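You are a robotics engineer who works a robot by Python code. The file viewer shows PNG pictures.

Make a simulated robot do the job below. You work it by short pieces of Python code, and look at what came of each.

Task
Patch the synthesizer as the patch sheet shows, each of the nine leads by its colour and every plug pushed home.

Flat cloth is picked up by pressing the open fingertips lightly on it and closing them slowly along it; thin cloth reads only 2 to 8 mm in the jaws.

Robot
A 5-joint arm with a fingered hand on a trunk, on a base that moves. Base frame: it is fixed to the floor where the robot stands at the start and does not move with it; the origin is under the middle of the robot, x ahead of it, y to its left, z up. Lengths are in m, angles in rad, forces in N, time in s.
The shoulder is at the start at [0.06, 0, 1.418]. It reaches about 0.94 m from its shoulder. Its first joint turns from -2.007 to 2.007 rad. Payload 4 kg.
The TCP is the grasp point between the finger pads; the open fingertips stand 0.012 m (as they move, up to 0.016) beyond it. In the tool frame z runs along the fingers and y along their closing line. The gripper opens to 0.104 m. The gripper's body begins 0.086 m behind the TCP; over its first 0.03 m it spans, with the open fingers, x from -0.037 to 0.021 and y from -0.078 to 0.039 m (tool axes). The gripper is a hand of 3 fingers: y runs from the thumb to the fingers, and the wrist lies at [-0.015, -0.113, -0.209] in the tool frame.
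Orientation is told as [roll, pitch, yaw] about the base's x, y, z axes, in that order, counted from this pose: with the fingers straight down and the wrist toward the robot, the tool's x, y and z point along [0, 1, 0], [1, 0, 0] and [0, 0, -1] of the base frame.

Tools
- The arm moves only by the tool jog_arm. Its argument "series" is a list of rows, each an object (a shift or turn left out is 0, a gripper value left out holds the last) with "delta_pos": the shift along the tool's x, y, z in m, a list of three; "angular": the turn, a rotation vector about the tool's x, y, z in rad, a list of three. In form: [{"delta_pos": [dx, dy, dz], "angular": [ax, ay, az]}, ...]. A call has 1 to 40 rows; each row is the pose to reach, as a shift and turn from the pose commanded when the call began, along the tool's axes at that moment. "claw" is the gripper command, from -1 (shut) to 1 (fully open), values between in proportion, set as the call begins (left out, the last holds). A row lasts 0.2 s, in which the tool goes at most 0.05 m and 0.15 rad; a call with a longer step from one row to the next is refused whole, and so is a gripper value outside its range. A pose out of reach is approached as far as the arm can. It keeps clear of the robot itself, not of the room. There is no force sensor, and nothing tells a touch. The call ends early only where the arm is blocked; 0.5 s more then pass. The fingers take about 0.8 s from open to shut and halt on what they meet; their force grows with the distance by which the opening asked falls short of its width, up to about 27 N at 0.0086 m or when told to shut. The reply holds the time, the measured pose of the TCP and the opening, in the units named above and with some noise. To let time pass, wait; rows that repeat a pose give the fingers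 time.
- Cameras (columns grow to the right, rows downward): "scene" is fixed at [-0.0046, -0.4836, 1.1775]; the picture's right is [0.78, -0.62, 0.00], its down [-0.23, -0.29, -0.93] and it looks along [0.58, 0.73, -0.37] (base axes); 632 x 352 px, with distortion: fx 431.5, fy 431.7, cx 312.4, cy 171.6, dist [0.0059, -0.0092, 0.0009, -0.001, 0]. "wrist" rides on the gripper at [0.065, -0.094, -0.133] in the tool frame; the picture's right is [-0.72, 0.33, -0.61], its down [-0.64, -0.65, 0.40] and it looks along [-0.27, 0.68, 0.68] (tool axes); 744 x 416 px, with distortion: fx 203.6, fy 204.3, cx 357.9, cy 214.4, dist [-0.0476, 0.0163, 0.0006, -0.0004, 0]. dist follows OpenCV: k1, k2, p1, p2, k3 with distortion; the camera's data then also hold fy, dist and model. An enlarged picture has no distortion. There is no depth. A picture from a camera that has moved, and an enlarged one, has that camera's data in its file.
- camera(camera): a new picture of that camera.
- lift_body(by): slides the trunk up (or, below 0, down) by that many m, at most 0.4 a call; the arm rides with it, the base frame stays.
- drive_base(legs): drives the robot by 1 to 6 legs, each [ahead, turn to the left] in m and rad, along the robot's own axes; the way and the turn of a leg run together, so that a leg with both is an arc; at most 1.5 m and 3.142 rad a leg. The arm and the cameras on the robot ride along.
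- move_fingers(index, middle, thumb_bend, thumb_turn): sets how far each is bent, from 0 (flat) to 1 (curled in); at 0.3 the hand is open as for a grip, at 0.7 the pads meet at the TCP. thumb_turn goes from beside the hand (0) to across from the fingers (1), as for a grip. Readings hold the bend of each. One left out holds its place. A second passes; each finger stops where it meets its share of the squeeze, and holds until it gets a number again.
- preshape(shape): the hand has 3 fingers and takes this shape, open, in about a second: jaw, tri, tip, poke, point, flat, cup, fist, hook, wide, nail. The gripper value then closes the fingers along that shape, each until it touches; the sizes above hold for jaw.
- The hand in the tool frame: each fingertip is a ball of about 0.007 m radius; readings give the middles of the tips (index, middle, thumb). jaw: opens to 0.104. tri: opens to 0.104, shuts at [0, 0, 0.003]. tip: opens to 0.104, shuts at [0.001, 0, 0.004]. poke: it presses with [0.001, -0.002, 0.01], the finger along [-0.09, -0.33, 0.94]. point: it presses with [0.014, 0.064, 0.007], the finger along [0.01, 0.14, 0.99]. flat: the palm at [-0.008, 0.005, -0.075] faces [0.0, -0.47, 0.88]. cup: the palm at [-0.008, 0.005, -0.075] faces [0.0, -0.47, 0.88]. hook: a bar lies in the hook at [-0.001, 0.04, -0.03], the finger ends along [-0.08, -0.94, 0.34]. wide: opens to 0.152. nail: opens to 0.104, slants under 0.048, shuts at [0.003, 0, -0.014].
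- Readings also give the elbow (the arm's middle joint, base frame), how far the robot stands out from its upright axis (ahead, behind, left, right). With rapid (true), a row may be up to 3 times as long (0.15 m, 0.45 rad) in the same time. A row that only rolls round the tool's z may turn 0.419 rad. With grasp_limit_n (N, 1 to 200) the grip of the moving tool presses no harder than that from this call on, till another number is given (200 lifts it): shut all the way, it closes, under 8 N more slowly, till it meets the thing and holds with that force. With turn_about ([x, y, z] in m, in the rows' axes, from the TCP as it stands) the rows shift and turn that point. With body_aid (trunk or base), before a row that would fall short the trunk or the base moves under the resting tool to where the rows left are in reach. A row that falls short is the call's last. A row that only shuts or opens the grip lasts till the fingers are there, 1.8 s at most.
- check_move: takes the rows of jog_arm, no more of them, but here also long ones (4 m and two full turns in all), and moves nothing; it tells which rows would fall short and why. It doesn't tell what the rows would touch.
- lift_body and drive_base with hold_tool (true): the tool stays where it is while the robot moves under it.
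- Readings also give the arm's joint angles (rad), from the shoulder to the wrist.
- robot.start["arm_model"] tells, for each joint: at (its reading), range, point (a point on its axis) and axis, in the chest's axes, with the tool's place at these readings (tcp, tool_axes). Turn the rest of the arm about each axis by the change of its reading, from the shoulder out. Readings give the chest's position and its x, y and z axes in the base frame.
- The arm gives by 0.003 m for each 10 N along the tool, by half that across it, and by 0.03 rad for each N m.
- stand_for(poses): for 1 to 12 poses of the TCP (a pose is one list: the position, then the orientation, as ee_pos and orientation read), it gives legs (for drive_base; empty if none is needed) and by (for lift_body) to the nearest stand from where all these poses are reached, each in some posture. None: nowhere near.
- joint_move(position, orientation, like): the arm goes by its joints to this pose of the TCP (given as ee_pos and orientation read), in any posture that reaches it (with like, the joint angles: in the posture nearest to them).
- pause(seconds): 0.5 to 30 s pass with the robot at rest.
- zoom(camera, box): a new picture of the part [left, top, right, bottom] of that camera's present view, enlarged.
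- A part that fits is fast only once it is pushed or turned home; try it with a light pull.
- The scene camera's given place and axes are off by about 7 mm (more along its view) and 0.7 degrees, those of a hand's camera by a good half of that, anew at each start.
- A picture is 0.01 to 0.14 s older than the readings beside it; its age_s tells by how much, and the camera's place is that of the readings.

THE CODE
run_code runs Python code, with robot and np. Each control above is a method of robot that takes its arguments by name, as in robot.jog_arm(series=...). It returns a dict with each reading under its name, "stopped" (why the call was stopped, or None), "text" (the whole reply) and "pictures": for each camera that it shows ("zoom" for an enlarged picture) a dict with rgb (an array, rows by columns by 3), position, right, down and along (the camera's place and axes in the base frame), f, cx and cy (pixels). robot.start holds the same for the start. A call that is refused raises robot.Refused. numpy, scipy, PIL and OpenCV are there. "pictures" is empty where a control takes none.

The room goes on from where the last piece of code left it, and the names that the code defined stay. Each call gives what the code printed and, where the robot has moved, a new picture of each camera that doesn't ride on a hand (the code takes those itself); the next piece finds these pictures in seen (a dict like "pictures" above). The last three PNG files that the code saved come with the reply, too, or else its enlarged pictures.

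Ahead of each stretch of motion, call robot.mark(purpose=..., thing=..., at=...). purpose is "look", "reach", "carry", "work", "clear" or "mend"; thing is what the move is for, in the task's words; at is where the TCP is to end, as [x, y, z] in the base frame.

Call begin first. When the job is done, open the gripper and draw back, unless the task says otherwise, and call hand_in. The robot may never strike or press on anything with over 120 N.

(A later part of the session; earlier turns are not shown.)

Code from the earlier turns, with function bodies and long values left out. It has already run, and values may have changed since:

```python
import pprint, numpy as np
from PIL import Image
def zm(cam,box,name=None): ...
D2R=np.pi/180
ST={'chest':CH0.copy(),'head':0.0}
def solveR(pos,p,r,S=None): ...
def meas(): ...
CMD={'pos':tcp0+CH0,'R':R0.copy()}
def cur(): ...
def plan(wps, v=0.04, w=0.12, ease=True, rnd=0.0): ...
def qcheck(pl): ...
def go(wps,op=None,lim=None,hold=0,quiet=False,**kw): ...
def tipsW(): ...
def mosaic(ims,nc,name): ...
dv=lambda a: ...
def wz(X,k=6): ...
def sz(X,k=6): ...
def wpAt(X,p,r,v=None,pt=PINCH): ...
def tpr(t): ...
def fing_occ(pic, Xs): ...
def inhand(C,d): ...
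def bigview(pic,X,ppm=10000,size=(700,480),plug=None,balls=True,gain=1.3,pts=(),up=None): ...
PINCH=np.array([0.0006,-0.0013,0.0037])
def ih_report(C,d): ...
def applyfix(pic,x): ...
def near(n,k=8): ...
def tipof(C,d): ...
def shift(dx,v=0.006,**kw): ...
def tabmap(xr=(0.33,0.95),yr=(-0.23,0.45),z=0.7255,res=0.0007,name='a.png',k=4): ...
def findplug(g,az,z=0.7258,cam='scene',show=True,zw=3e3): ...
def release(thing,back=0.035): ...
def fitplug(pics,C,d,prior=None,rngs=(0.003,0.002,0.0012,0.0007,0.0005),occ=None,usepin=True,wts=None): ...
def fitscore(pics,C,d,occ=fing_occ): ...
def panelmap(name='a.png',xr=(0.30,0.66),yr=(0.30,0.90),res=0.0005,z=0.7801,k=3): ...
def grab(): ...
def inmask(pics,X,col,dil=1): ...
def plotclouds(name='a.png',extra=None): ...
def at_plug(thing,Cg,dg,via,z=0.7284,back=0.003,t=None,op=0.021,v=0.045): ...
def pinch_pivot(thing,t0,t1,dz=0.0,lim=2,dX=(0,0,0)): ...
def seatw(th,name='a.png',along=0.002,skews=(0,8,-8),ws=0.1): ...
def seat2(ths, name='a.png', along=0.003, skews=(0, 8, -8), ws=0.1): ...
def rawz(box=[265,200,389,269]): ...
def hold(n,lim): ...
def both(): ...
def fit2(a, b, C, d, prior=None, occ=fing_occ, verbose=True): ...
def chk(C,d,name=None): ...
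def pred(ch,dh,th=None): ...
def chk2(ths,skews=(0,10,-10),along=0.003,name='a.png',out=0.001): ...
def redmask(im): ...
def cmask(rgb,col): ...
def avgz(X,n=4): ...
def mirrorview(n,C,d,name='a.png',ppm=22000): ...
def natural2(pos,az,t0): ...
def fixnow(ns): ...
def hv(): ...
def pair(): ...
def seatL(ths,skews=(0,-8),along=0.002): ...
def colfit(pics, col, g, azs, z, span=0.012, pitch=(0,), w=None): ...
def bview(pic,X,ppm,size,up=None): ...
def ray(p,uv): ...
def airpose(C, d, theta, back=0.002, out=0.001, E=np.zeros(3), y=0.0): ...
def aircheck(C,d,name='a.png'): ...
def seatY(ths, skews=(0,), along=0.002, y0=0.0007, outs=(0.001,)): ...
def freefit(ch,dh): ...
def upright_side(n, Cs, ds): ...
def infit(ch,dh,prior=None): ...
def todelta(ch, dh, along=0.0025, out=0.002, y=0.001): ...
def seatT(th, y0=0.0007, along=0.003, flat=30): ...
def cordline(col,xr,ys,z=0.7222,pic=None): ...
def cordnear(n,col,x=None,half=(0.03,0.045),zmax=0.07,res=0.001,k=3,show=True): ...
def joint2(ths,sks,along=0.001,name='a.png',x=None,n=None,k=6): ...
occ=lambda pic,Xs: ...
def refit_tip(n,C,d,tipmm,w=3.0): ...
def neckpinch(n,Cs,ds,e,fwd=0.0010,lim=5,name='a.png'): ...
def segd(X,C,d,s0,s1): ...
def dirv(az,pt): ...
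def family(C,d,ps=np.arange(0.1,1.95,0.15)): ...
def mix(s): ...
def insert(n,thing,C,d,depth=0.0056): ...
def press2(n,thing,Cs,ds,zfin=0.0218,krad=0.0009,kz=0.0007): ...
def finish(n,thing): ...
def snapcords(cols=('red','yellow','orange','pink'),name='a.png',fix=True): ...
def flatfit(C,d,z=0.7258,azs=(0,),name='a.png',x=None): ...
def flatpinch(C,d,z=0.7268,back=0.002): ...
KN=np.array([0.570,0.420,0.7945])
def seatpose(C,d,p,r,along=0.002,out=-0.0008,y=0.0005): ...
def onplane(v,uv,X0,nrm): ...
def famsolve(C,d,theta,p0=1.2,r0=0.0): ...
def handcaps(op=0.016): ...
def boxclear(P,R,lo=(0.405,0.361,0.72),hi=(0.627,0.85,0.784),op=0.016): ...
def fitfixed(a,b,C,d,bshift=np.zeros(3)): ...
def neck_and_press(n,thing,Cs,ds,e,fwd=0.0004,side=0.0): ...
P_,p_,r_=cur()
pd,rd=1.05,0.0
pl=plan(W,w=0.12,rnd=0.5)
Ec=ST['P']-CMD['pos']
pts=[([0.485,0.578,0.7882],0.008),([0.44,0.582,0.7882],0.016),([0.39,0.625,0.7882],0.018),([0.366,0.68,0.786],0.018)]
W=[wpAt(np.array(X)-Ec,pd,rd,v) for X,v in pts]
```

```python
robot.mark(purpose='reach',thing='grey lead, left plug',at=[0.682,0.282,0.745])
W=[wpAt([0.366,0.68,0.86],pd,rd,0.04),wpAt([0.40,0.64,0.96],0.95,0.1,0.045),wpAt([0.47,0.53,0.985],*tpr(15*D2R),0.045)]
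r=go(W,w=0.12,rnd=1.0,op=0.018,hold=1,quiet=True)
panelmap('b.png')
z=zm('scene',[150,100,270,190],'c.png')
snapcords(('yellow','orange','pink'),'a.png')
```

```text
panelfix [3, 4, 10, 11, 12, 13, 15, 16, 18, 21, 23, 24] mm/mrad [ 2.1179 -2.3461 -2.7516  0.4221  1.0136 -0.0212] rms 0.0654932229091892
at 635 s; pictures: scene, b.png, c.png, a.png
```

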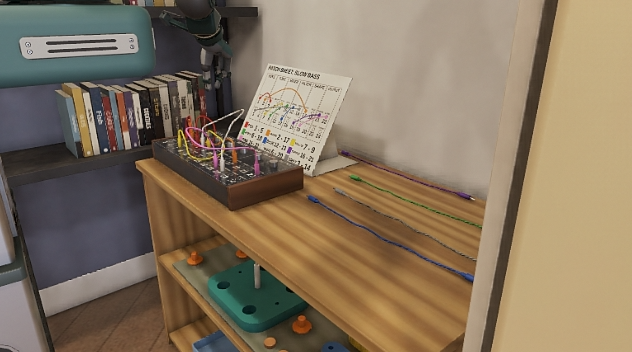

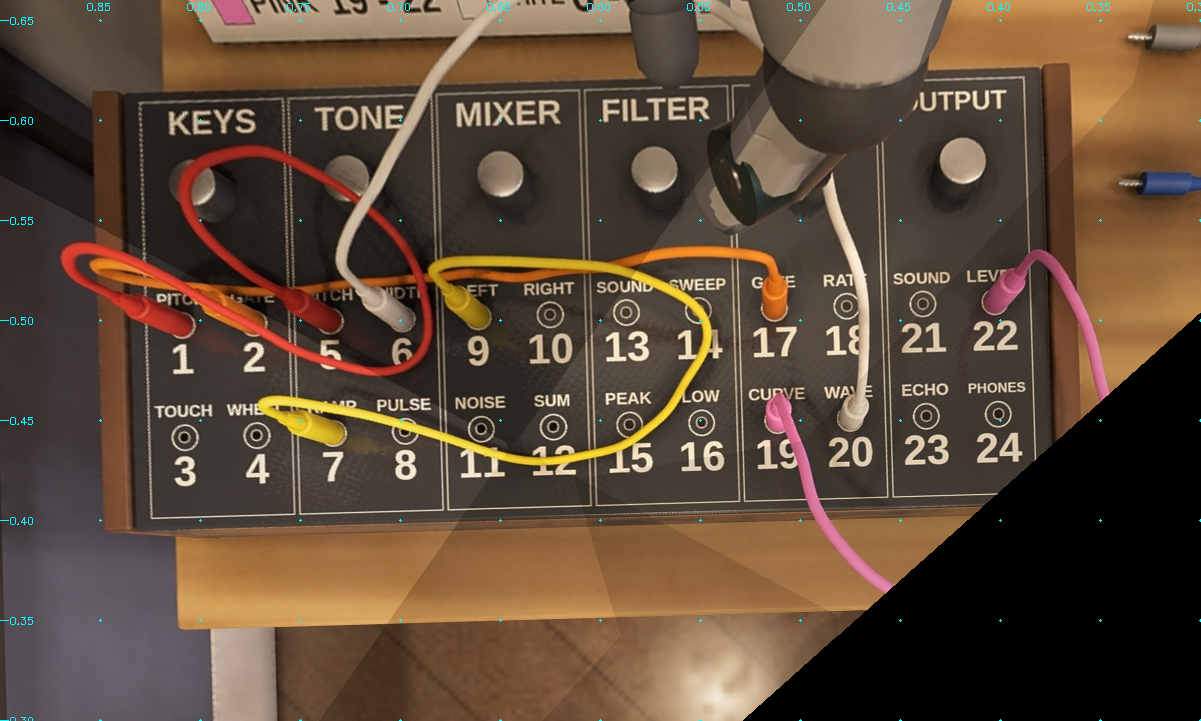

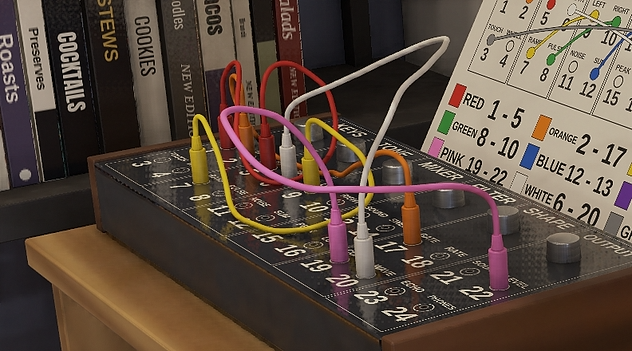

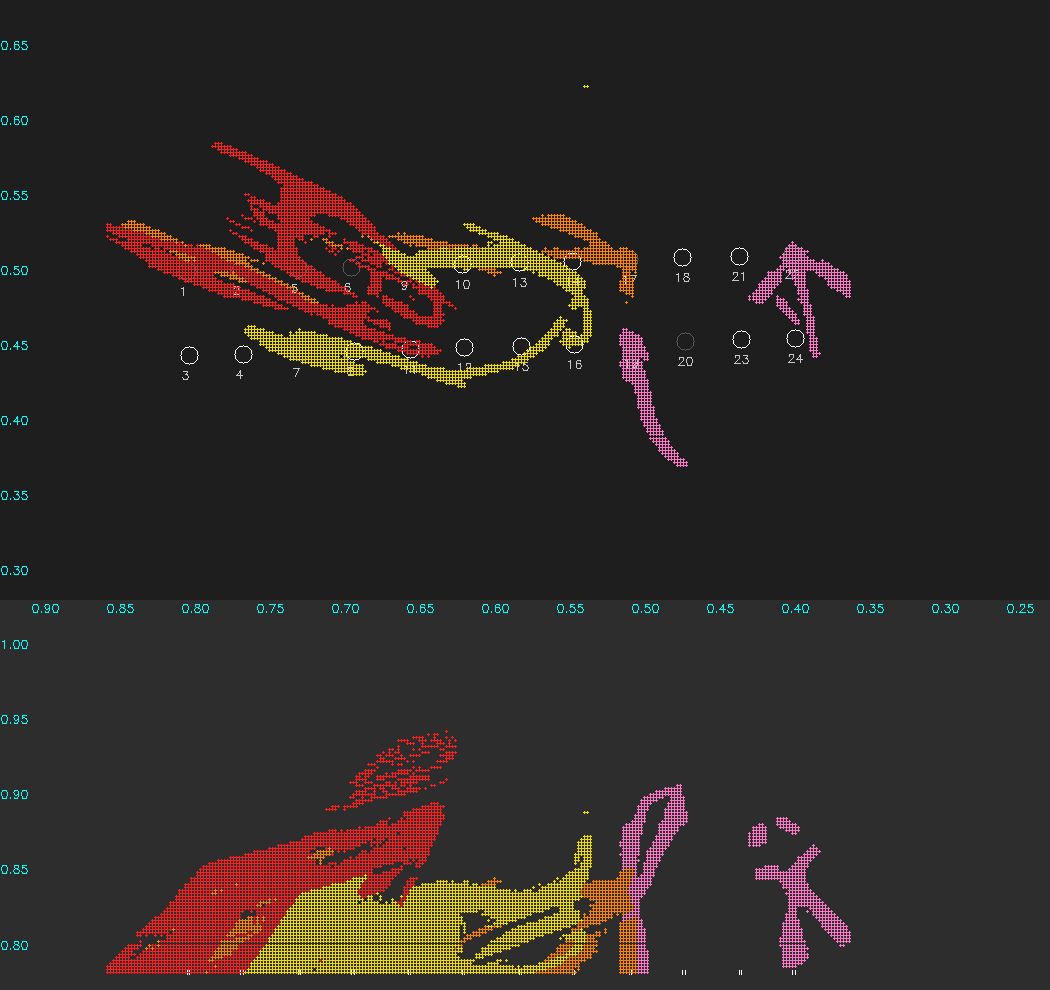

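```python
Ec=np.array([0.001,-0.0015,-0.001]);pd,rd=0.92,0.0
pts=[([0.457,0.64,0.93],0.04),([0.457,0.668,0.86],0.03),([0.457,0.668,0.793],0.015),([0.425,0.672,0.791],0.012),([0.385,0.672,0.789],0.015),([0.365,0.672,0.772],0.012),([0.338,0.672,0.768],0.012)]
W=[wpAt(np.array(X)-Ec,pd,rd,v) for X,v in pts]
pl=plan(W,w=0.12,rnd=0.5);print(len(pl),qcheck(pl))
for w_ in W[2:]:
    print(np.round(w_[0],3),boxclear(w_[0]+Ec,solveR(*w_[:3])[0],lo=(0.399,0.361,0.72),hi=(0.627,0.85,0.7801),op=0.006).min())
robot.mark(purpose='mend',thing='yellow lead, loop drawn off the free jacks',at=[float(v) for v in W[-1][0]])
r=go(W[:4],w=0.12,rnd=0.6,op=0,lim=2,quiet=True)
z=zm('scene',[130,100,270,205],'b.png');Image.fromarray(robot.camera(camera='wrist')['pictures']['wrist']['rgb']).resize((1488,832),Image.LANCZOS).save('c.png')
```

```text
23 []
[0.456 0.67  0.798] 5.2
[0.424 0.674 0.796] 3.2
[0.384 0.674 0.794] 7.2
[0.364 0.674 0.777] 19.8
[0.337 0.674 0.773] 36.8
at 639 s; pictures: scene, b.png, c.png
```

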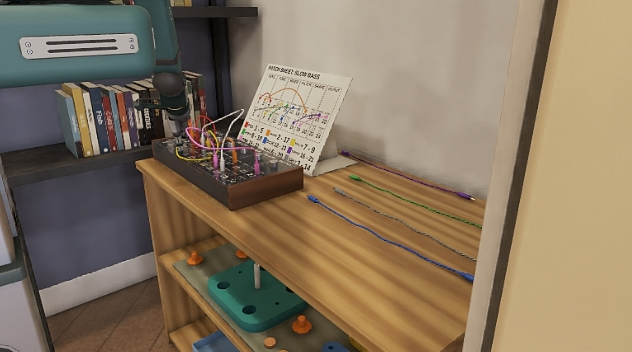

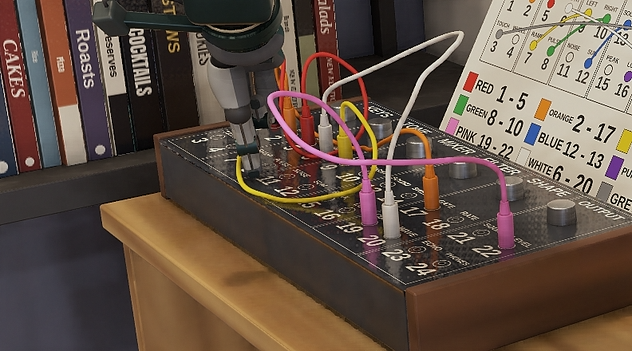

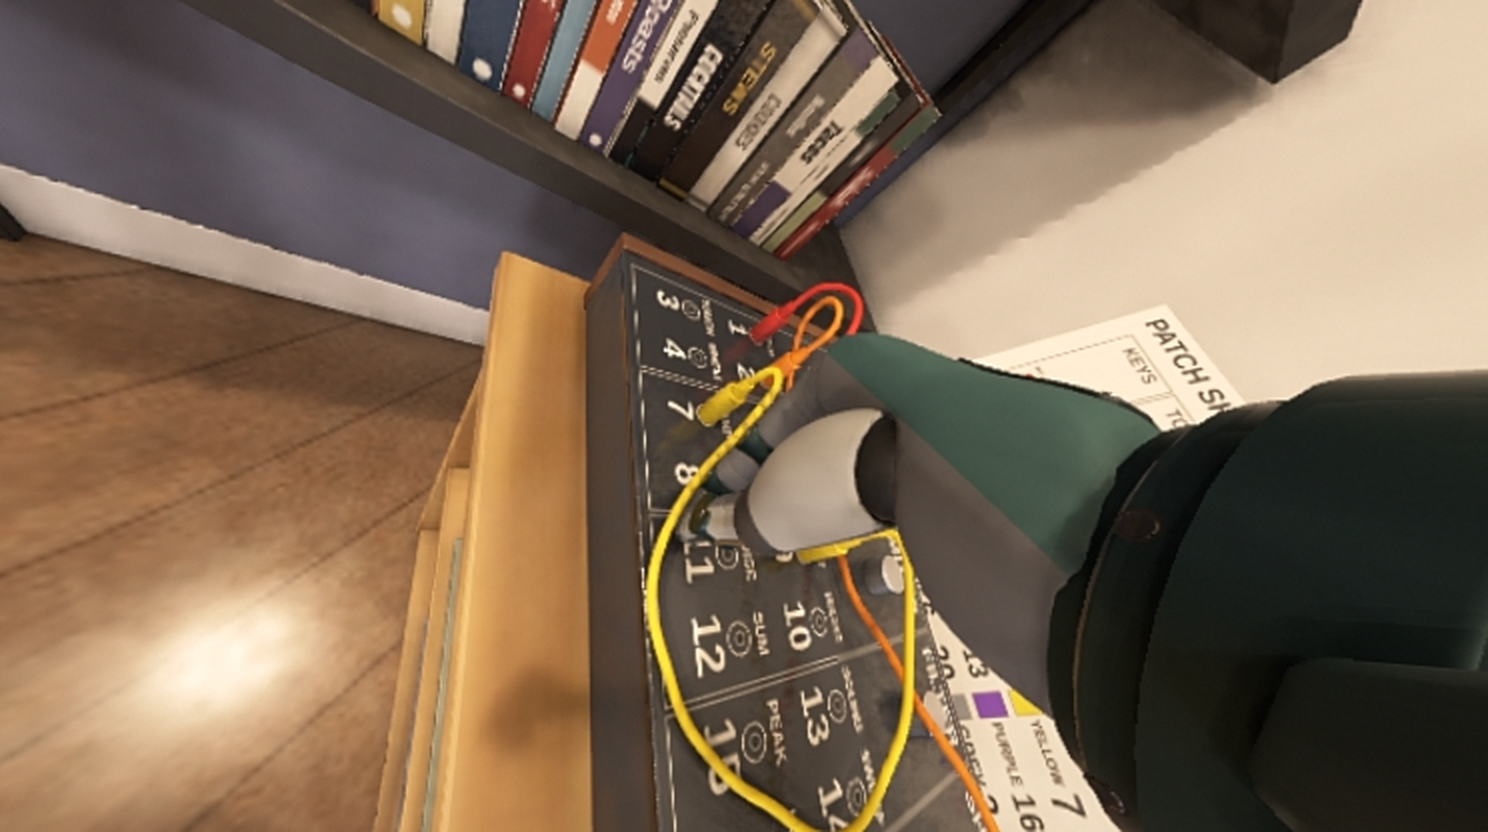

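```python
import inspect
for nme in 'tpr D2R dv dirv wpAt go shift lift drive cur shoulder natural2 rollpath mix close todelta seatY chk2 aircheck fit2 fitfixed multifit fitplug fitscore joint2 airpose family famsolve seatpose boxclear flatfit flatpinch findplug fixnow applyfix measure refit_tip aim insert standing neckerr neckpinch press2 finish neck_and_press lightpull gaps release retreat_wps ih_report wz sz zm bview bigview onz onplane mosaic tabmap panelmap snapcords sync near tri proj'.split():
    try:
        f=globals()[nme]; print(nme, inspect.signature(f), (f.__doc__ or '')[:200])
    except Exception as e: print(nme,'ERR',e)
print(len(W))
robot.mark(purpose='mend',thing='yellow lead (draw its loop clear of the free jacks)',at=[0.338,0.672,0.768])
r=go(W[4:],w=0.12,rnd=0.6)
print(cur())
```

```text
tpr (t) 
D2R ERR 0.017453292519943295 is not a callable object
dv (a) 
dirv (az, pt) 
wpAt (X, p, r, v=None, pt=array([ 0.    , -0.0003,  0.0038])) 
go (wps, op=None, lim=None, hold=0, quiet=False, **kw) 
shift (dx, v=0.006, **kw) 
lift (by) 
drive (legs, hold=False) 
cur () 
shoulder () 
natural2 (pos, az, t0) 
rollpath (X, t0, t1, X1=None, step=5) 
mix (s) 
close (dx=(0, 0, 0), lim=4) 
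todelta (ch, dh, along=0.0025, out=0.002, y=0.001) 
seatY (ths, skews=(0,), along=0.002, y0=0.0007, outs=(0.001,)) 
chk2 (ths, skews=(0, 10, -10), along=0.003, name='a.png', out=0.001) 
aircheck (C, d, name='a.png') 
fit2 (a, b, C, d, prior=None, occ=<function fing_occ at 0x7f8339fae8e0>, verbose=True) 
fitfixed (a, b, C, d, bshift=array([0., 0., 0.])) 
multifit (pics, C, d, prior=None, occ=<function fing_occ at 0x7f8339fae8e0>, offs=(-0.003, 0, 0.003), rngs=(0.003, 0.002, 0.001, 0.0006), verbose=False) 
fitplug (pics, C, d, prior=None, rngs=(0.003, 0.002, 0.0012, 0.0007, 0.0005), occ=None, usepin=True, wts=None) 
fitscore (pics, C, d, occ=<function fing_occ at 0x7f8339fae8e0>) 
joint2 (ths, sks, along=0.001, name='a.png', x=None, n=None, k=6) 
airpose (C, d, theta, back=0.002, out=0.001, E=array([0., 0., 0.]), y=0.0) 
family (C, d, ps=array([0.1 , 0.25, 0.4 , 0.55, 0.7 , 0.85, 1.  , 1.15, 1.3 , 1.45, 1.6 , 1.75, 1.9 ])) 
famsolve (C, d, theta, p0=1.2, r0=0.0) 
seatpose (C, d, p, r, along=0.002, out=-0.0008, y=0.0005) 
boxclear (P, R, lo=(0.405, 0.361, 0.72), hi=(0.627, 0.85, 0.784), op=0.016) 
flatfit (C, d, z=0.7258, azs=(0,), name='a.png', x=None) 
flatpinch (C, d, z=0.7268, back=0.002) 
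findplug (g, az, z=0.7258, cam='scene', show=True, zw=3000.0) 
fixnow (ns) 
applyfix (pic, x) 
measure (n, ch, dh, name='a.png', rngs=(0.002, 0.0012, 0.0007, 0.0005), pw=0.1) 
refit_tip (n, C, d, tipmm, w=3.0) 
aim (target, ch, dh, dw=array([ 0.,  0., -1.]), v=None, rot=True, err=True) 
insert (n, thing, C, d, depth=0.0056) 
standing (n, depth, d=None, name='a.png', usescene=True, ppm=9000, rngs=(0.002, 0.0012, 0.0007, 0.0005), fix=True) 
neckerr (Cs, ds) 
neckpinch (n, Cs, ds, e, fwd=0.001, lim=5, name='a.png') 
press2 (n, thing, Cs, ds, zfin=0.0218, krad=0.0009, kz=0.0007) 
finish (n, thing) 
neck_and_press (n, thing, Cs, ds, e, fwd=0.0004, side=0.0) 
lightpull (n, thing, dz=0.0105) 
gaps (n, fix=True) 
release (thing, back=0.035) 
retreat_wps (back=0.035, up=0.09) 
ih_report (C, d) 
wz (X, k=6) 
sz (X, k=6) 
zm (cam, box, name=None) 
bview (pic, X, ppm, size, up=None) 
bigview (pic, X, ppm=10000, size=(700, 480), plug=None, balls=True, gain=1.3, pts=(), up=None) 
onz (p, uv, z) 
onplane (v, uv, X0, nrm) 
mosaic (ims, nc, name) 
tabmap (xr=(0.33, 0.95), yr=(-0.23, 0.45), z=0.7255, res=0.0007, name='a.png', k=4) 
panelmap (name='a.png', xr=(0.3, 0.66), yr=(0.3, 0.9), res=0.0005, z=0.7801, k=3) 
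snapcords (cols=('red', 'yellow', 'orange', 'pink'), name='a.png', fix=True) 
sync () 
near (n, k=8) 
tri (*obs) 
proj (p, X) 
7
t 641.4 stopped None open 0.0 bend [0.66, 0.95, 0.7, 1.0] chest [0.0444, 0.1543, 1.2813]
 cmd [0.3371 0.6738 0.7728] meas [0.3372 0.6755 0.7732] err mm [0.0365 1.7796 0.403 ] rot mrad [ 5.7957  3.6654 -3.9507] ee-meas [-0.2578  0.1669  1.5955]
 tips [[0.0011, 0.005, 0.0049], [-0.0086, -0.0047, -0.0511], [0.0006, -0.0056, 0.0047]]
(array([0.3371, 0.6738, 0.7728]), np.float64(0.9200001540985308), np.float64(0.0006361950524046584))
at 641 s; pictures: scene
```

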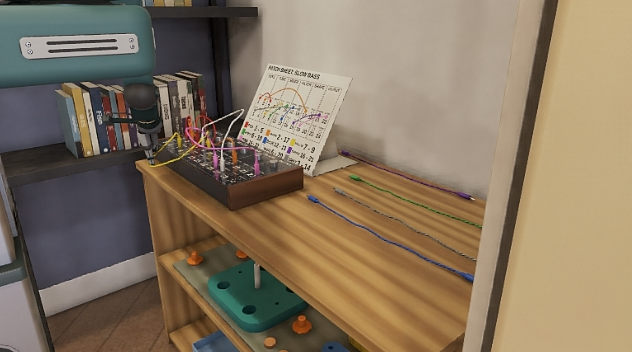

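```python
a=robot.zoom(camera='scene',box=[120,100,280,200])['pictures']['zoom']
w=robot.camera(camera='wrist')['pictures']['wrist']
from PIL import Image
Image.fromarray(a['rgb']).save('a.png'); Image.fromarray(w['rgb']).resize((1488,832)).save('b.png')
```

```text
at 641 s; pictures: a.png, b.png
```

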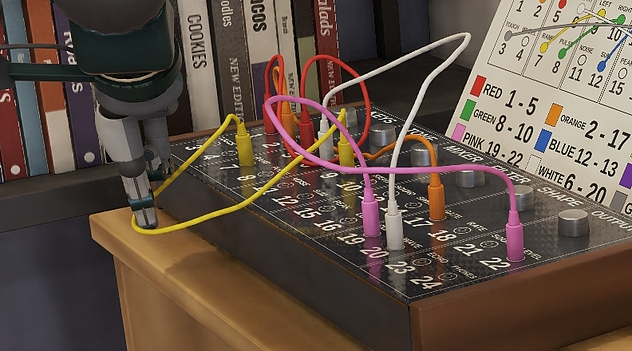

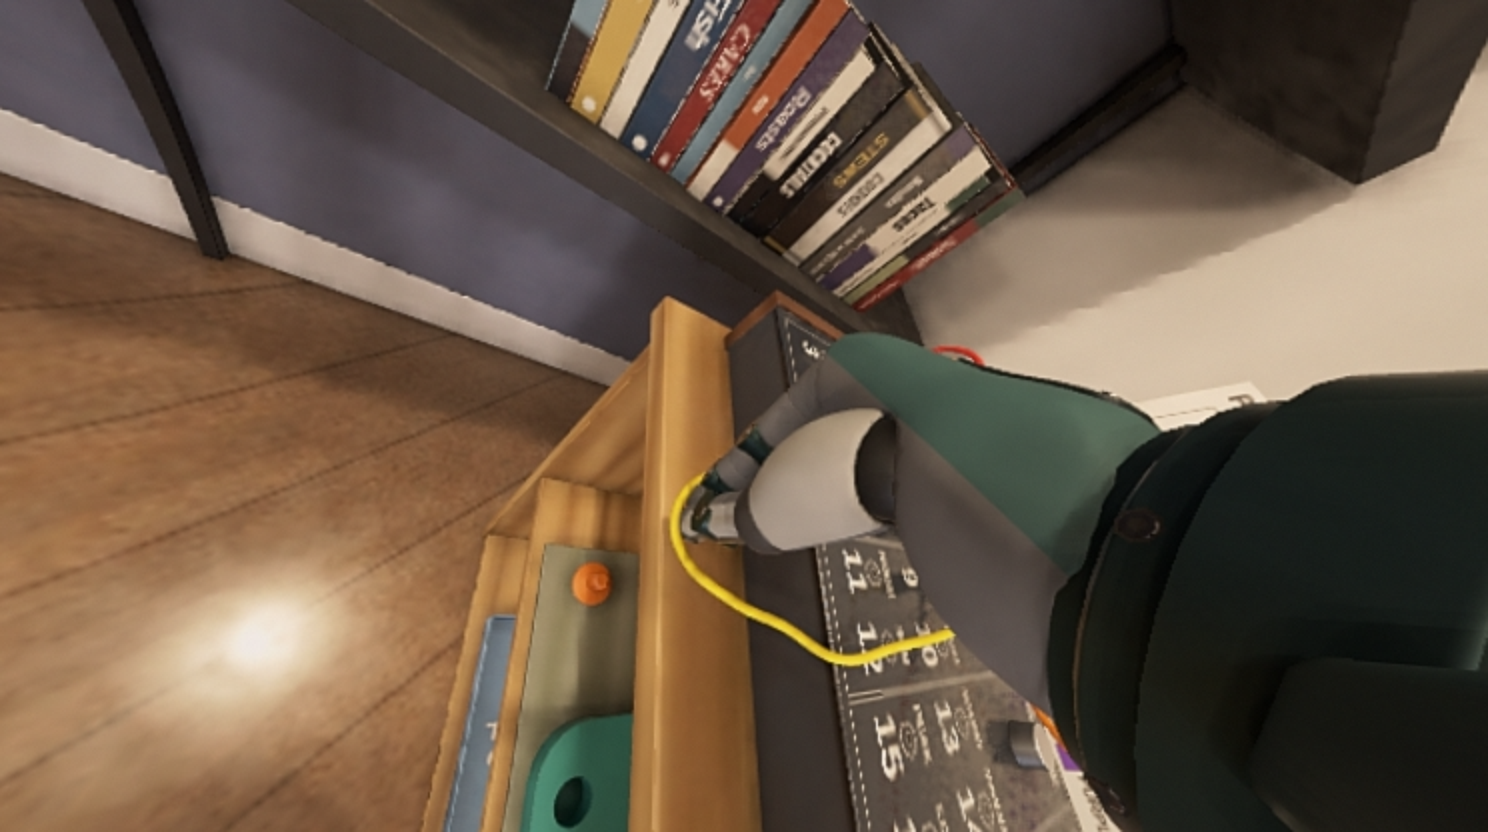

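```python
robot.mark(purpose='reach',thing='grey lead, left plug',at=[0.682,0.282,0.745])
P,p,r=cur()
W=[(P+[0.010,0,0.002],p,r,0.012),(P+[0.016,0,0.035],p,r,0.025),(P+[0.02,-0.005,0.13],p,r,0.04),(np.array([0.385,0.63,0.965]),p,r,0.045),(np.array([0.47,0.53,0.985]),p,r,0.045)]
r=go(W,w=0.12,rnd=0.6)
panelmap()
a=robot.zoom(camera='scene',box=[120,100,280,200])['pictures']['zoom'];Image.fromarray(a['rgb']).save('b.png')
```

```text
t 644.7 stopped None open 0.0 bend [0.68, 0.95, 0.7, 1.0] chest [0.044, 0.1543, 1.2812]
 cmd [0.47  0.53  0.985] meas [0.4711 0.5318 0.9878] err mm [1.1365 1.7761 2.7677] rot mrad [ 2.9399  1.7569 -3.1914] ee-meas [-1.5365  0.5239 -0.9677]
 tips [[0.0024, 0.0052, 0.0039], [-0.0091, -0.0045, -0.05], [-0.0015, -0.0062, 0.0042]]
at 648 s; pictures: scene, a.png, b.png
```

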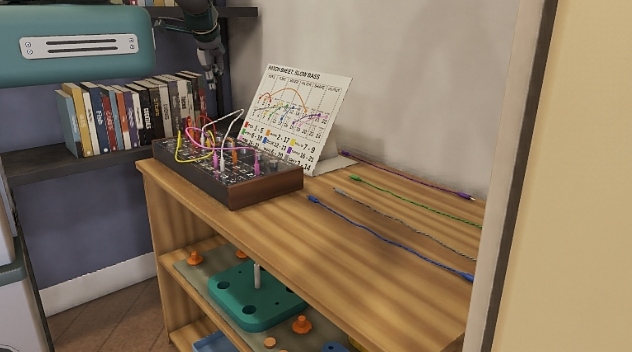

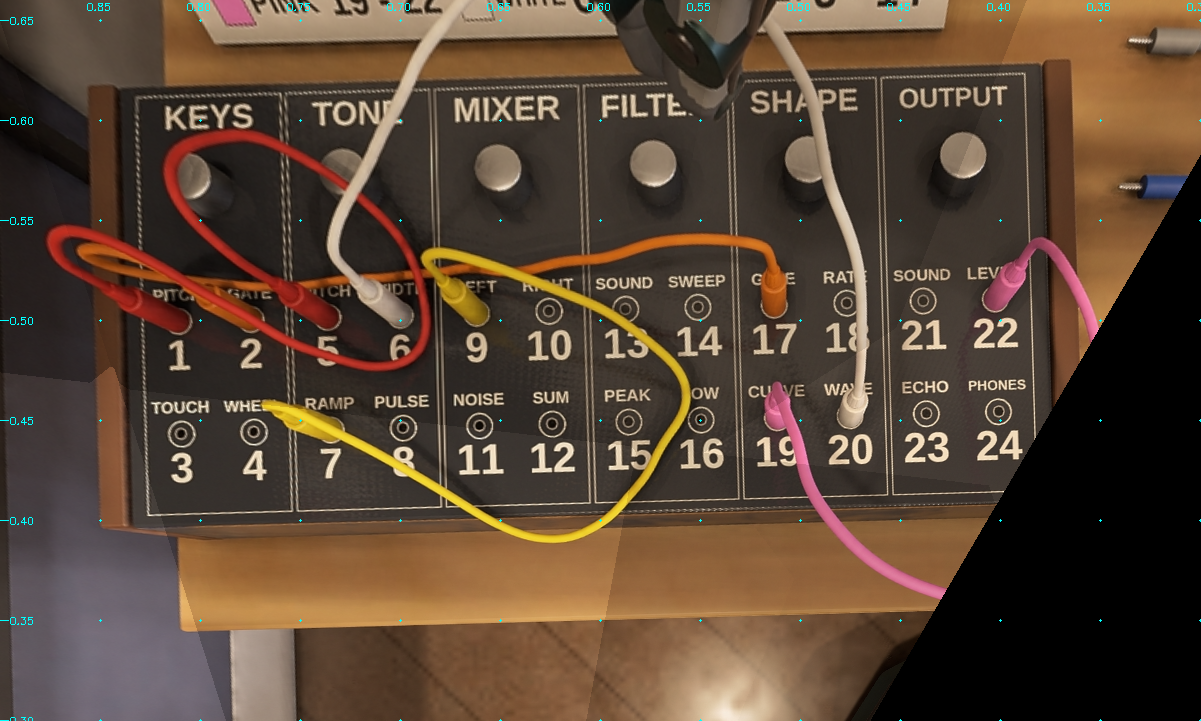

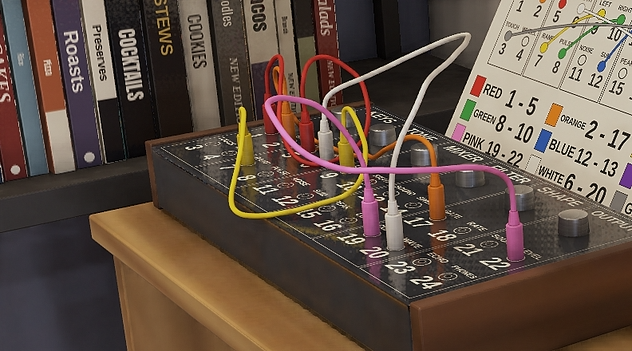

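```python
snapcords(cols=('yellow','orange','pink','red'))
```

```text
panelfix [8, 10, 11, 12, 13, 14, 15, 16, 18, 21, 23, 24] mm/mrad [ 1.5682 -1.8628 -3.8395 -2.4449  2.965   0.4565] rms 0.07628160147877797
at 653 s; pictures: a.png
```

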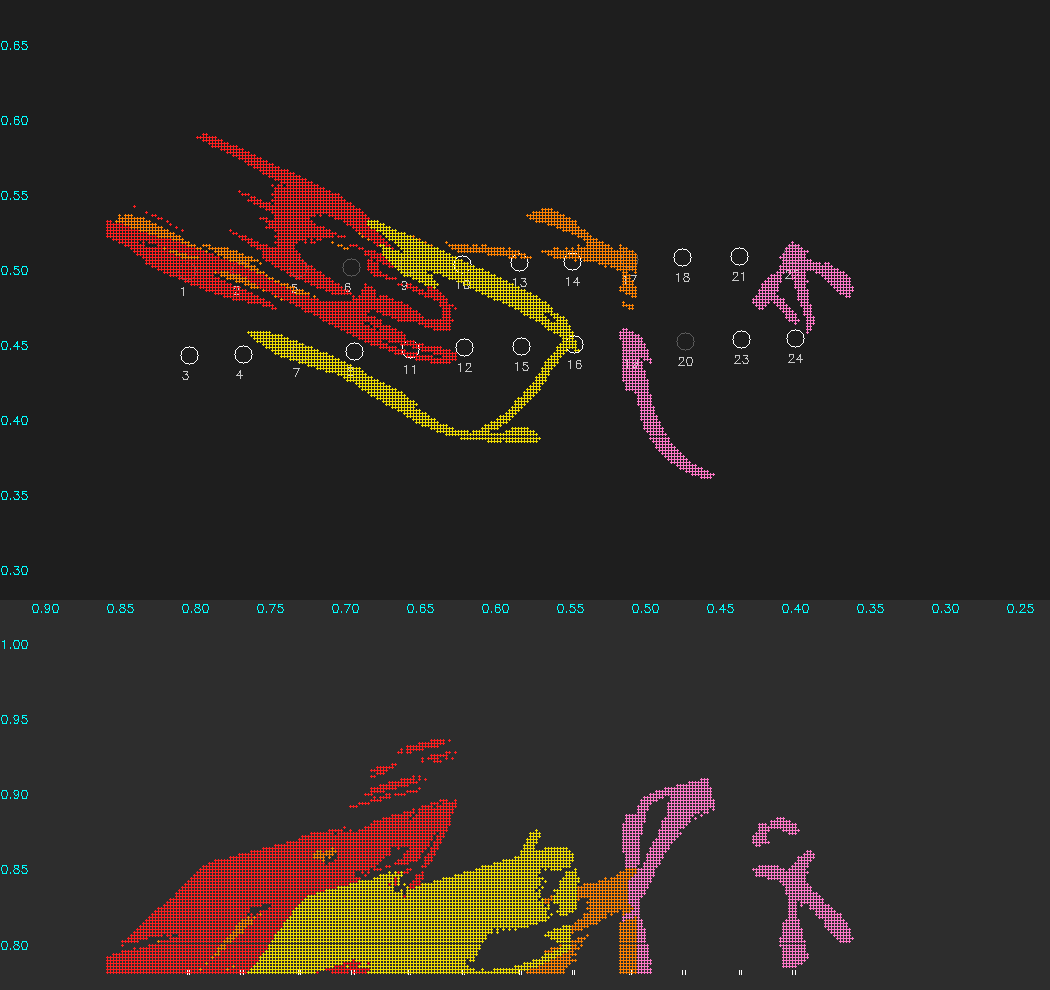

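```python
C,d,im=findplug((0.682,0.282),90)
T=tabmap(name='b.png')
Image.fromarray(im).save('a.png')
az=np.arctan2(d[1],d[0]);t=natural2(C,az,0.2);print(t/D2R)
```

```text
plug [0.6832 0.2834 0.7256] az 86.9 pitch -0.8 rel 74.0 D 0.594
10.472577403995135
at 656 s; pictures: b.png, a.png
```

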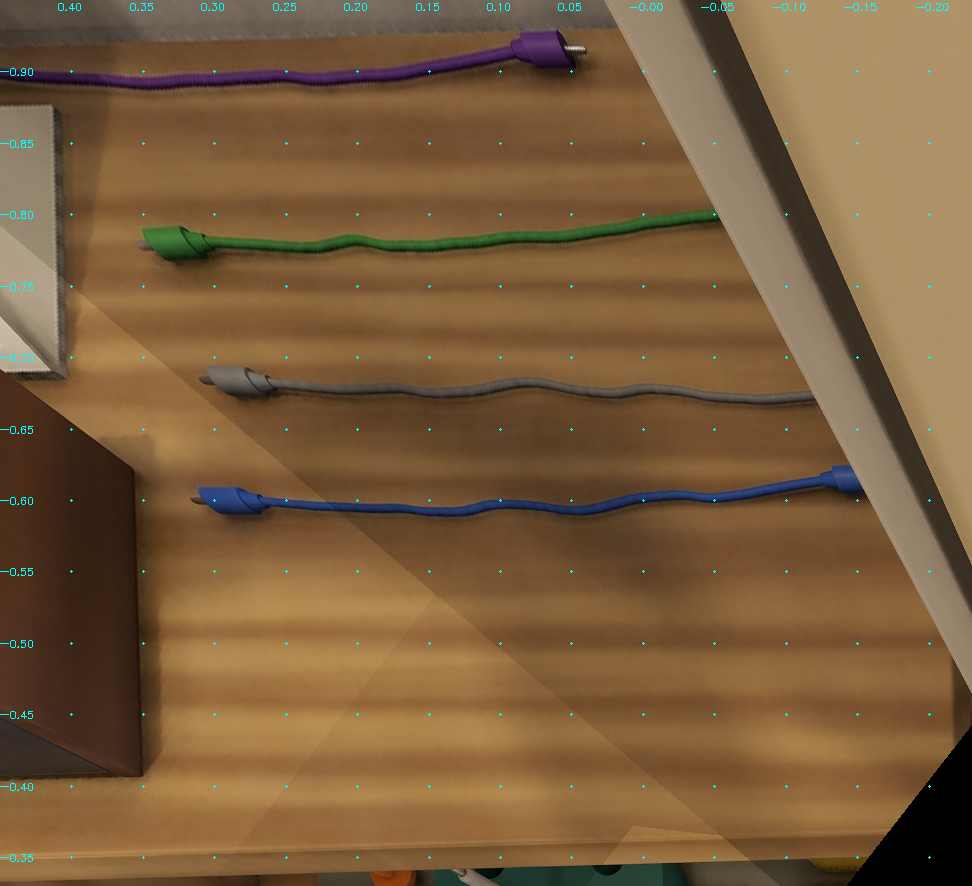

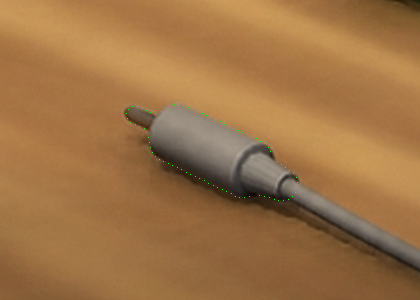

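```python
robot.mark(purpose='reach',thing='grey lead, left plug',at=[float(C[0]),float(C[1]),0.728])
Xh=C-0.002*d;Xh[2]=0.745
W=[wpAt([0.52,0.41,0.965],*tpr(t*0.3),0.048),wpAt([0.64,0.295,0.85],*tpr(t*0.8),0.048),wpAt(Xh+[0,0,0.035],*tpr(t),0.035),wpAt(Xh,*tpr(t),0.016)]
r=go(W,op=0.018,lim=4,w=0.12,rnd=0.7)
C,d=flatfit(C,d)
```

```text
t 659.6 stopped None open 0.0165 bend [0.63, 0.93, 0.64, 1.0] chest [0.0441, 0.1542, 1.2813]
 cmd [0.6834 0.2807 0.7487] meas [0.6831 0.2805 0.7501] err mm [-0.3051 -0.2467  1.3272] rot mrad [-2.2605 -0.829   3.9038] ee-meas [-1.3653 -0.1915 -0.6637]
 tips [[0.0003, 0.0158, 0.0036], [-0.0091, -0.0028, -0.0469], [-0.0002, -0.0172, 0.0028]]
flat 0.95 [0.6841 0.2827 0.7258] az 88.1 in hand: theta 79.6 skew -1.3 along 1.0 out 20.7 y 2.2
at 660 s; pictures: scene, a.png
```

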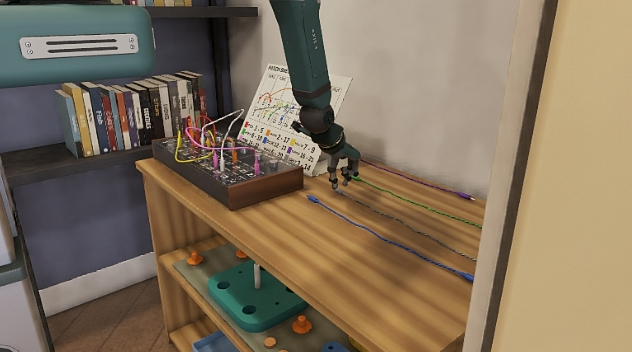

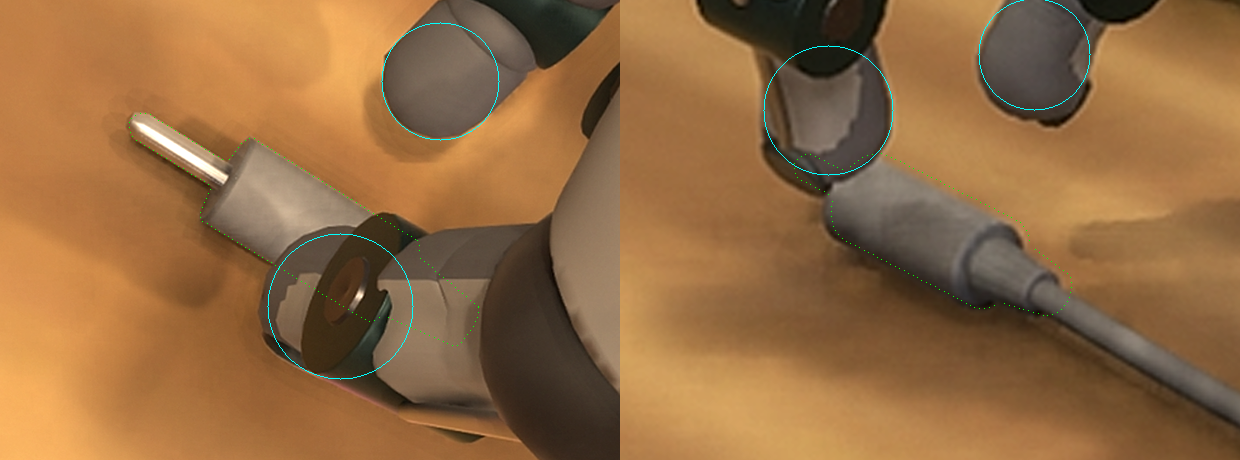

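```python
t=flatpinch(C,d)
ST['P'],ST['R']=meas()
C,d=flatfit(C,d)
print(t/D2R, ST['r']['fingertips'])
```

```text
t 662.4 stopped None open 0.0073 bend [0.67, 0.95, 0.66, 1.0] chest [0.0422, 0.1541, 1.2817]
 cmd [0.6847 0.2803 0.7292] meas [0.6838 0.2801 0.7323] err mm [-0.8378 -0.2602  3.0328] rot mrad [ 2.3913  0.4656 -4.5452] ee-meas [-0.2169  1.3274 -1.8551]
 tips [[0.0007, 0.01, 0.0041], [-0.0093, -0.0042, -0.0499], [-0.0001, -0.0142, 0.0031]]
flat 0.91 [0.6829 0.2825 0.7258] az 88.6 in hand: theta 80.5 skew -0.8 along 1.2 out 2.9 y 0.3
9.33477177776133 [[0.0007, 0.01, 0.0041], [-0.0093, -0.0042, -0.0499], [-0.0001, -0.0142, 0.0031]]
at 662 s; pictures: scene, a.png
```

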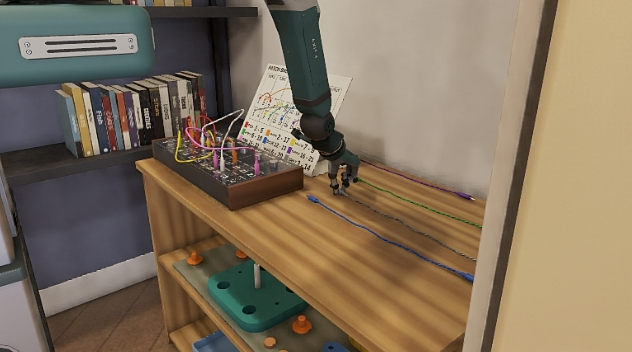

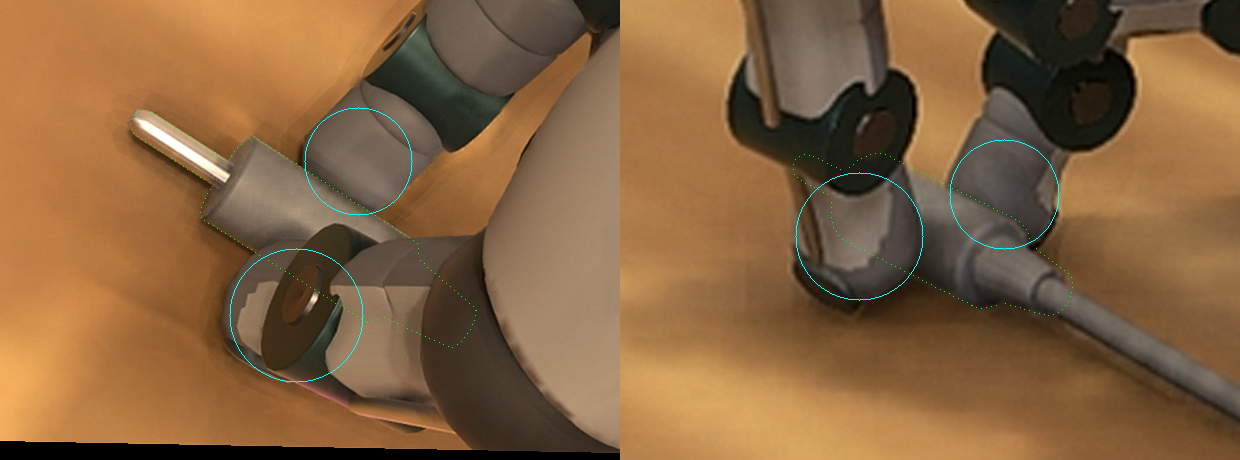

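```python
import linecache
ks=[k for k in linecache.cache if not k.startswith('/')]
src={k:''.join(linecache.cache[k][2]) for k in ks}
print(src['code266']);print(src['code271'][:600])
for k in ks[ks.index('code297'):ks.index('code297')+3]: print('###',k,src[k][:1500])
```

```text
KN=np.array([0.5662,0.422,0.7961]);Ec=np.array([0.0010,-0.0020,-0.0012])
X0=CMD['pos']+CMD['R']@PINCH
Xk=KN+0.0255*dv(92);Xk[2]=0.815;Xk=Xk-Ec;tk=natural2(Xk,92*D2R,0.5);print(tk/D2R)
pts=[(X0+[0,0,0.012],tW,0.008),(X0+[0.012,0.005,0.05],tW+3*D2R,0.02),(np.array([0.525,0.35,0.812]),tW+0.45*(tk-tW),0.025),(np.array([0.558,0.41,0.826]),tW+0.8*(tk-tW),0.025),(Xk+[0,0,0.008],tk,0.02),(Xk,tk,0.008)]
W=[wpAt(X,*tpr(t),v) for X,t,v in pts]
robot.mark(purpose='carry',thing='white lead, left plug propped for a steeper grip',at=[float(v) for v in W[-1][0]-[0,0,0.022]])
r=go(W,op=0,lim=2,w=0.08,rnd=0.7,hold=1,quiet=True);print(r['t'],r['opening'],r['fingertips'])
x=fixnow(near(21,8))
C,d,ch,dh=joint2([72,84],[0,-10],along=0.001,x=x);print(C,np.arctan2(d[1],d[0])/D2R,np.arcsin(d[2])/D2R,'neck end',C-0.0237*d)


C0=C.copy();va=bview(a,C0,8000,(620,520));vb=bview(b,C0,8000,(620,520))
res=[]
for z in (0.786,0.789):
  for pt in (0,-6):
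    T=onz(va,(82,236),z+0.0262*np.sin(pt*D2R));Q=onz(va,(155,255),z+0.0127*np.sin(pt*D2R));d0=dirv(73,pt)
    C1,d1=fitplug([a,b],T-0.0262*d0,d0,occ=fing_occ);res.append((fitscore([a],C1,d1)+fitscore([b],C1,d1),C1,d1))
    print(round(res[-1][0],2),C1,'az %.1f pitch %.1f'%(np.arctan2(d1[1],d1[0])/D2R,np.arcsin(d1[2])/D2R))
s,C,d=max(res,key=lambda t:t[0]);ch,dh=ih_report(C,d);print('neck end',C-0.0237*d)
mosaic([bigview(p,C,8000,(620,520),plug=(C,d)) for p in (a,b)],2,'a.
### code297 
Ec=np.array([0.001,-0.0015,-0.0015]);pd,rd=1.05,0.0
pts=[([0.47,0.51,0.965],0.045),([0.485,0.575,0.93],0.04),([0.493,0.580,0.85],0.025),([0.494,0.580,0.7895],0.012),([0.44,0.585,0.7895],0.016),([0.39,0.63,0.7895],0.018),([0.368,0.685,0.788],0.018)]
W=[wpAt(np.array(X)-Ec,pd,rd,v) for X,v in pts]
pl=plan(W,w=0.12,rnd=0.5);print(len(pl),qcheck(pl))
robot.mark(purpose='work',thing='yellow lead, loop drawn off the free jacks',at=[float(v) for v in W[-1][0]])
r=go(W[:4],w=0.12,rnd=0.7,op=0,lim=2,quiet=True)
z=zm('scene',[150,100,270,190],'b.png');Image.fromarray(robot.camera(camera='wrist')['pictures']['wrist']['rgb']).resize((1488,832),Image.LANCZOS).save('c.png')

### code298 
x=fixnow(near(12,10));Ec=ST['P']-CMD['pos'];print(Ec,ST['P']+ST['R']@PINCH,tipsW())
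pts=[([0.485,0.578,0.7882],0.008),([0.44,0.582,0.7882],0.016),([0.39,0.625,0.7882],0.018),([0.366,0.68,0.786],0.018)]
W=[wpAt(np.array(X)-Ec,pd,rd,v) for X,v in pts]
r=go(W,w=0.12,rnd=0.5,quiet=False)
z=zm('scene',[130,100,270,205],'b.png');Image.fromarray(robot.camera(camera='wrist')['pictures']['wrist']['rgb']).resize((1488,832),Image.LANCZOS).save('c.png')

### code299 
robot.mark(purpose='reach',thing='grey lead, left plug',at=[0.682,0.282,0.745])
W=[wpAt([0.366,0.68,0.86],pd,rd,0.04),wpAt([0.40,0.64,0.96],0.95,0.1,0.045),wpAt([0.47,0.53,0.985],*tpr(15*D2R),0.045)]
r=go(W,w=0.12,rnd=1.0,op=0.018,hold=1,quiet=True)
panelmap('b.png')
z=zm('scene',[150,100,270,190],'c.png')
snapcords(('yellow','orange','pink'),'a.png')
at 662 s; pictures: none, as the robot has not moved
```

```python
ch,dh=inhand(C,d);th=np.arctan2(dh[0],dh[2])
Ec=np.array([0.0005,-0.0010,-0.0012]);X0=CMD['pos']+CMD['R']@PINCH
def lvl(X,az,th,v=None,pt=0,p0=1.0,r0=0.3):
    p,r=famsolve(np.array(X,float),dirv(az,pt),th,p0,r0);return wpAt(np.array(X,float),p,r,v)
azk=82
Xk=KN+0.0245*dv(azk);Xk[2]=0.8085;Xk=Xk-Ec
W=[wpAt(X0+[0,0,0.012],*cur()[1:],0.007),lvl(X0+[-0.012,0.004,0.05],89,th,0.018),lvl([0.615,0.32,0.808],88,th,0.025),lvl([0.568,0.385,0.820],83,th,0.025),lvl(Xk+[-0.002,-0.008,0.008],azk-2,th,0.02),lvl(Xk,azk,th,0.008)]
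for w_ in W:
    R=solveR(*w_[:3])[0];print(np.round(w_[0],4),np.round(w_[1:3],2),'y',np.round(R[:,1],2),'z',np.round(R[:,2],2),'cam',np.round(w_[0]+R@np.array([0.065,-0.094,-0.133]),3),boxclear(w_[0],R).min())
pl=plan(W,w=0.08,rnd=0.7);print(len(pl),qcheck(pl))
```

```text
[0.6837 0.2809 0.7414] [0.91 0.27] y [ 1.   -0.03  0.  ] z [ 0.01  0.16 -0.99] cam [0.591 0.327 0.883] 77.3
[0.6716 0.2849 0.7794] [0.88 0.26] y [ 1.   -0.02  0.02] z [ 0.03  0.16 -0.99] cam [0.575 0.329 0.919] 70.4
[0.6161 0.3193 0.8116] [1.11 0.37] y [ 0.98 -0.04 -0.21] z [-0.2   0.17 -0.96] cam [0.556 0.364 0.97 ] 38.5
[0.5697 0.3842 0.8233] [1.31 0.61] y [ 0.91 -0.11 -0.41] z [-0.38  0.21 -0.9 ] cam [0.547 0.43  0.991] 22.1
[0.5728 0.4363 0.8209] [1.35 0.75] y [ 0.87 -0.16 -0.46] z [-0.42  0.24 -0.87] cam [0.563 0.481 0.99 ] 19.0
[0.5748 0.4444 0.8129] [1.35 0.72] y [ 0.88 -0.13 -0.45] z [-0.42  0.23 -0.88] cam [0.562 0.489 0.982] 11.1
16 []
at 662 s; pictures: none, as the robot has not moved
```

```python
robot.mark(purpose='carry',thing='grey lead, left plug propped for a steeper grip',at=[float(v) for v in W[-1][0]-[0,0,0.012]])
r=go(W,op=0,lim=2,w=0.08,rnd=0.7,hold=1,quiet=True);print(r['t'],r['opening'],r['fingertips'])
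def rep(C,d): print(np.round(C,4),'az %.1f pitch %.1f'%(np.arctan2(d[1],d[0])/D2R,np.arcsin(d[2])/D2R),'neck end',np.round(C-0.0237*d,4),'tip',np.round(tipof(C,d),4))
x=fixnow(near(21,8))
C,d,ch,dh=joint2([76,88],[0,10],along=0.001,x=x);rep(C,d)
z=zm('scene',[220,110,420,270],'b.png')
```

```text
666.0 0.0074 [[0.0007, 0.01, 0.0041], [-0.0093, -0.0042, -0.0499], [0.0001, -0.0134, 0.0032]]
panelfix [21, 18, 23, 24] mm/mrad [-0.0849 -0.5611 -1.7814  0.8032 -1.176   0.808 ] rms 0.020860586291606465
scores [1.74, 1.74, 1.2, 1.09] d [0.1284 0.9875 0.0917] in hand: theta 85.0 skew -3.3 along 1.6 out 0.9 y -0.5
[0.5704 0.4467 0.8086] az 82.6 pitch 5.3 neck end [0.5673 0.4233 0.8064] tip [0.5737 0.4725 0.811 ]
at 666 s; pictures: scene, a.png, b.png
```

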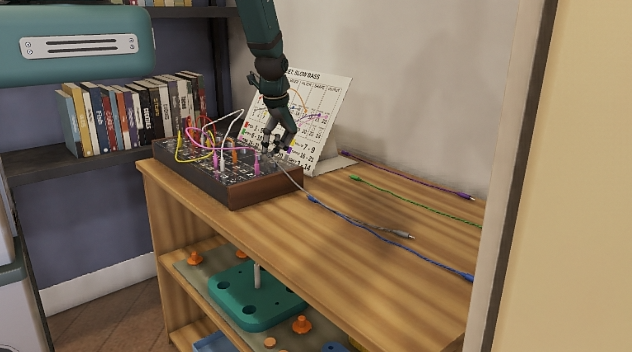

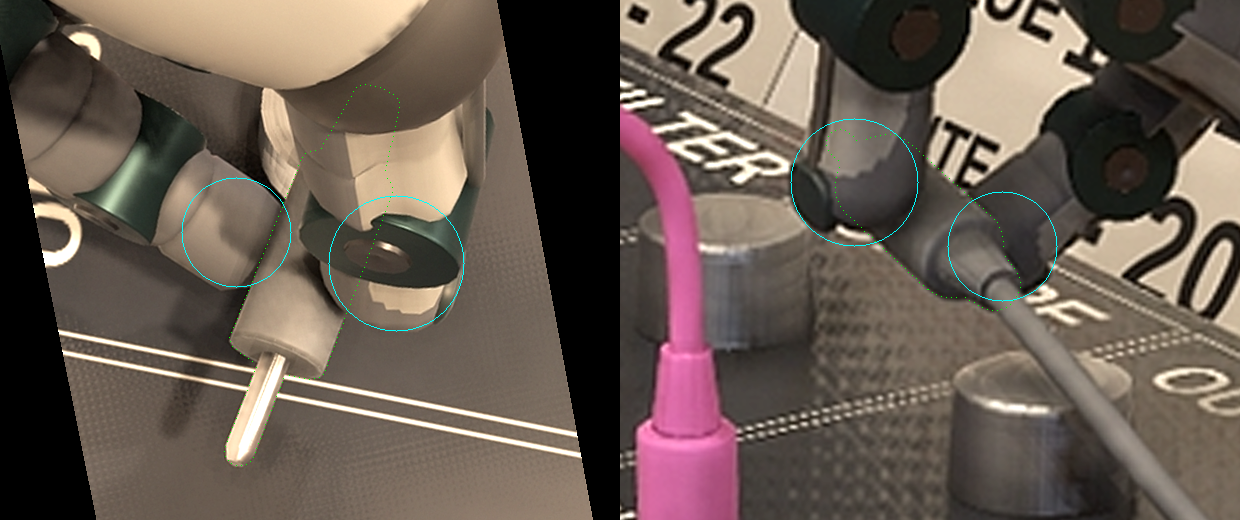

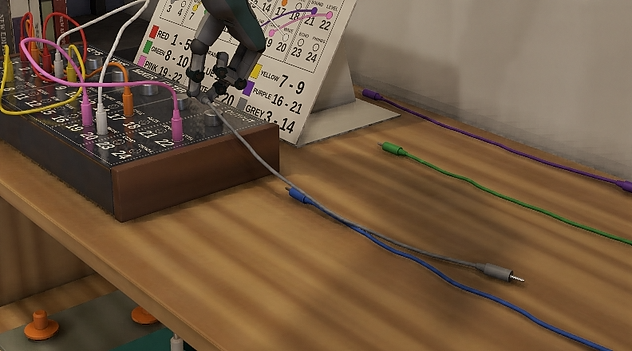

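```python
r=shift([0.002,-0.002,-0.0100],v=0.004,quiet=True)
r=shift([0.0003,0,-0.002],v=0.002,op=0.014,lim=4,hold=1,quiet=True);print(r['t'],r['opening'],r['fingertips'])
def propfit(C,azs=(80,92),name='a.png',n=21):
    x=fixnow(near(n,8));a=applyfix(wz(C),x);b=sz(C);res=[]
    for z,pt in ((0.798,0),(0.794,-9),(0.790,-18)):
        for az in azs:
            C1,d1=fitplug([a,b],np.r_[C[:2],z],dirv(az,pt),occ=fing_occ);res.append((fitscore([a],C1,d1)+fitscore([b],C1,d1),C1,d1))
    res.sort(key=lambda t:-t[0]);print([round(t[0],2) for t in res]);s,C,d=res[0];rep(C,d);ch,dh=ih_report(C,d)
    mosaic([bigview(p,C,8000,(620,520),plug=(C,d),pts=[KN]) for p in (a,b)],2,name);return C,d,ch,dh
C,d,ch,dh=propfit(C+[0.002,-0.002,-0.010])
```

```text
668.8 0.0118 [[0.0009, 0.0126, 0.0037], [-0.0093, -0.004, -0.0474], [-0.0002, -0.0149, 0.0029]]
panelfix [21, 18, 23, 24] mm/mrad [ 0.5075 -1.6456 -2.2173  0.3975 -1.2835  0.5229] rms 0.013666614043137525
[1.69, 1.67, 1.03, 0.99, 0.89, 0.82]
[0.5738 0.4462 0.7979] az 81.8 pitch -4.1 neck end [0.5704 0.4228 0.7996] tip [0.5775 0.472  0.796 ]
in hand: theta 77.0 skew 1.8 along 3.3 out -0.6 y -1.0
at 669 s; pictures: scene, a.png
```

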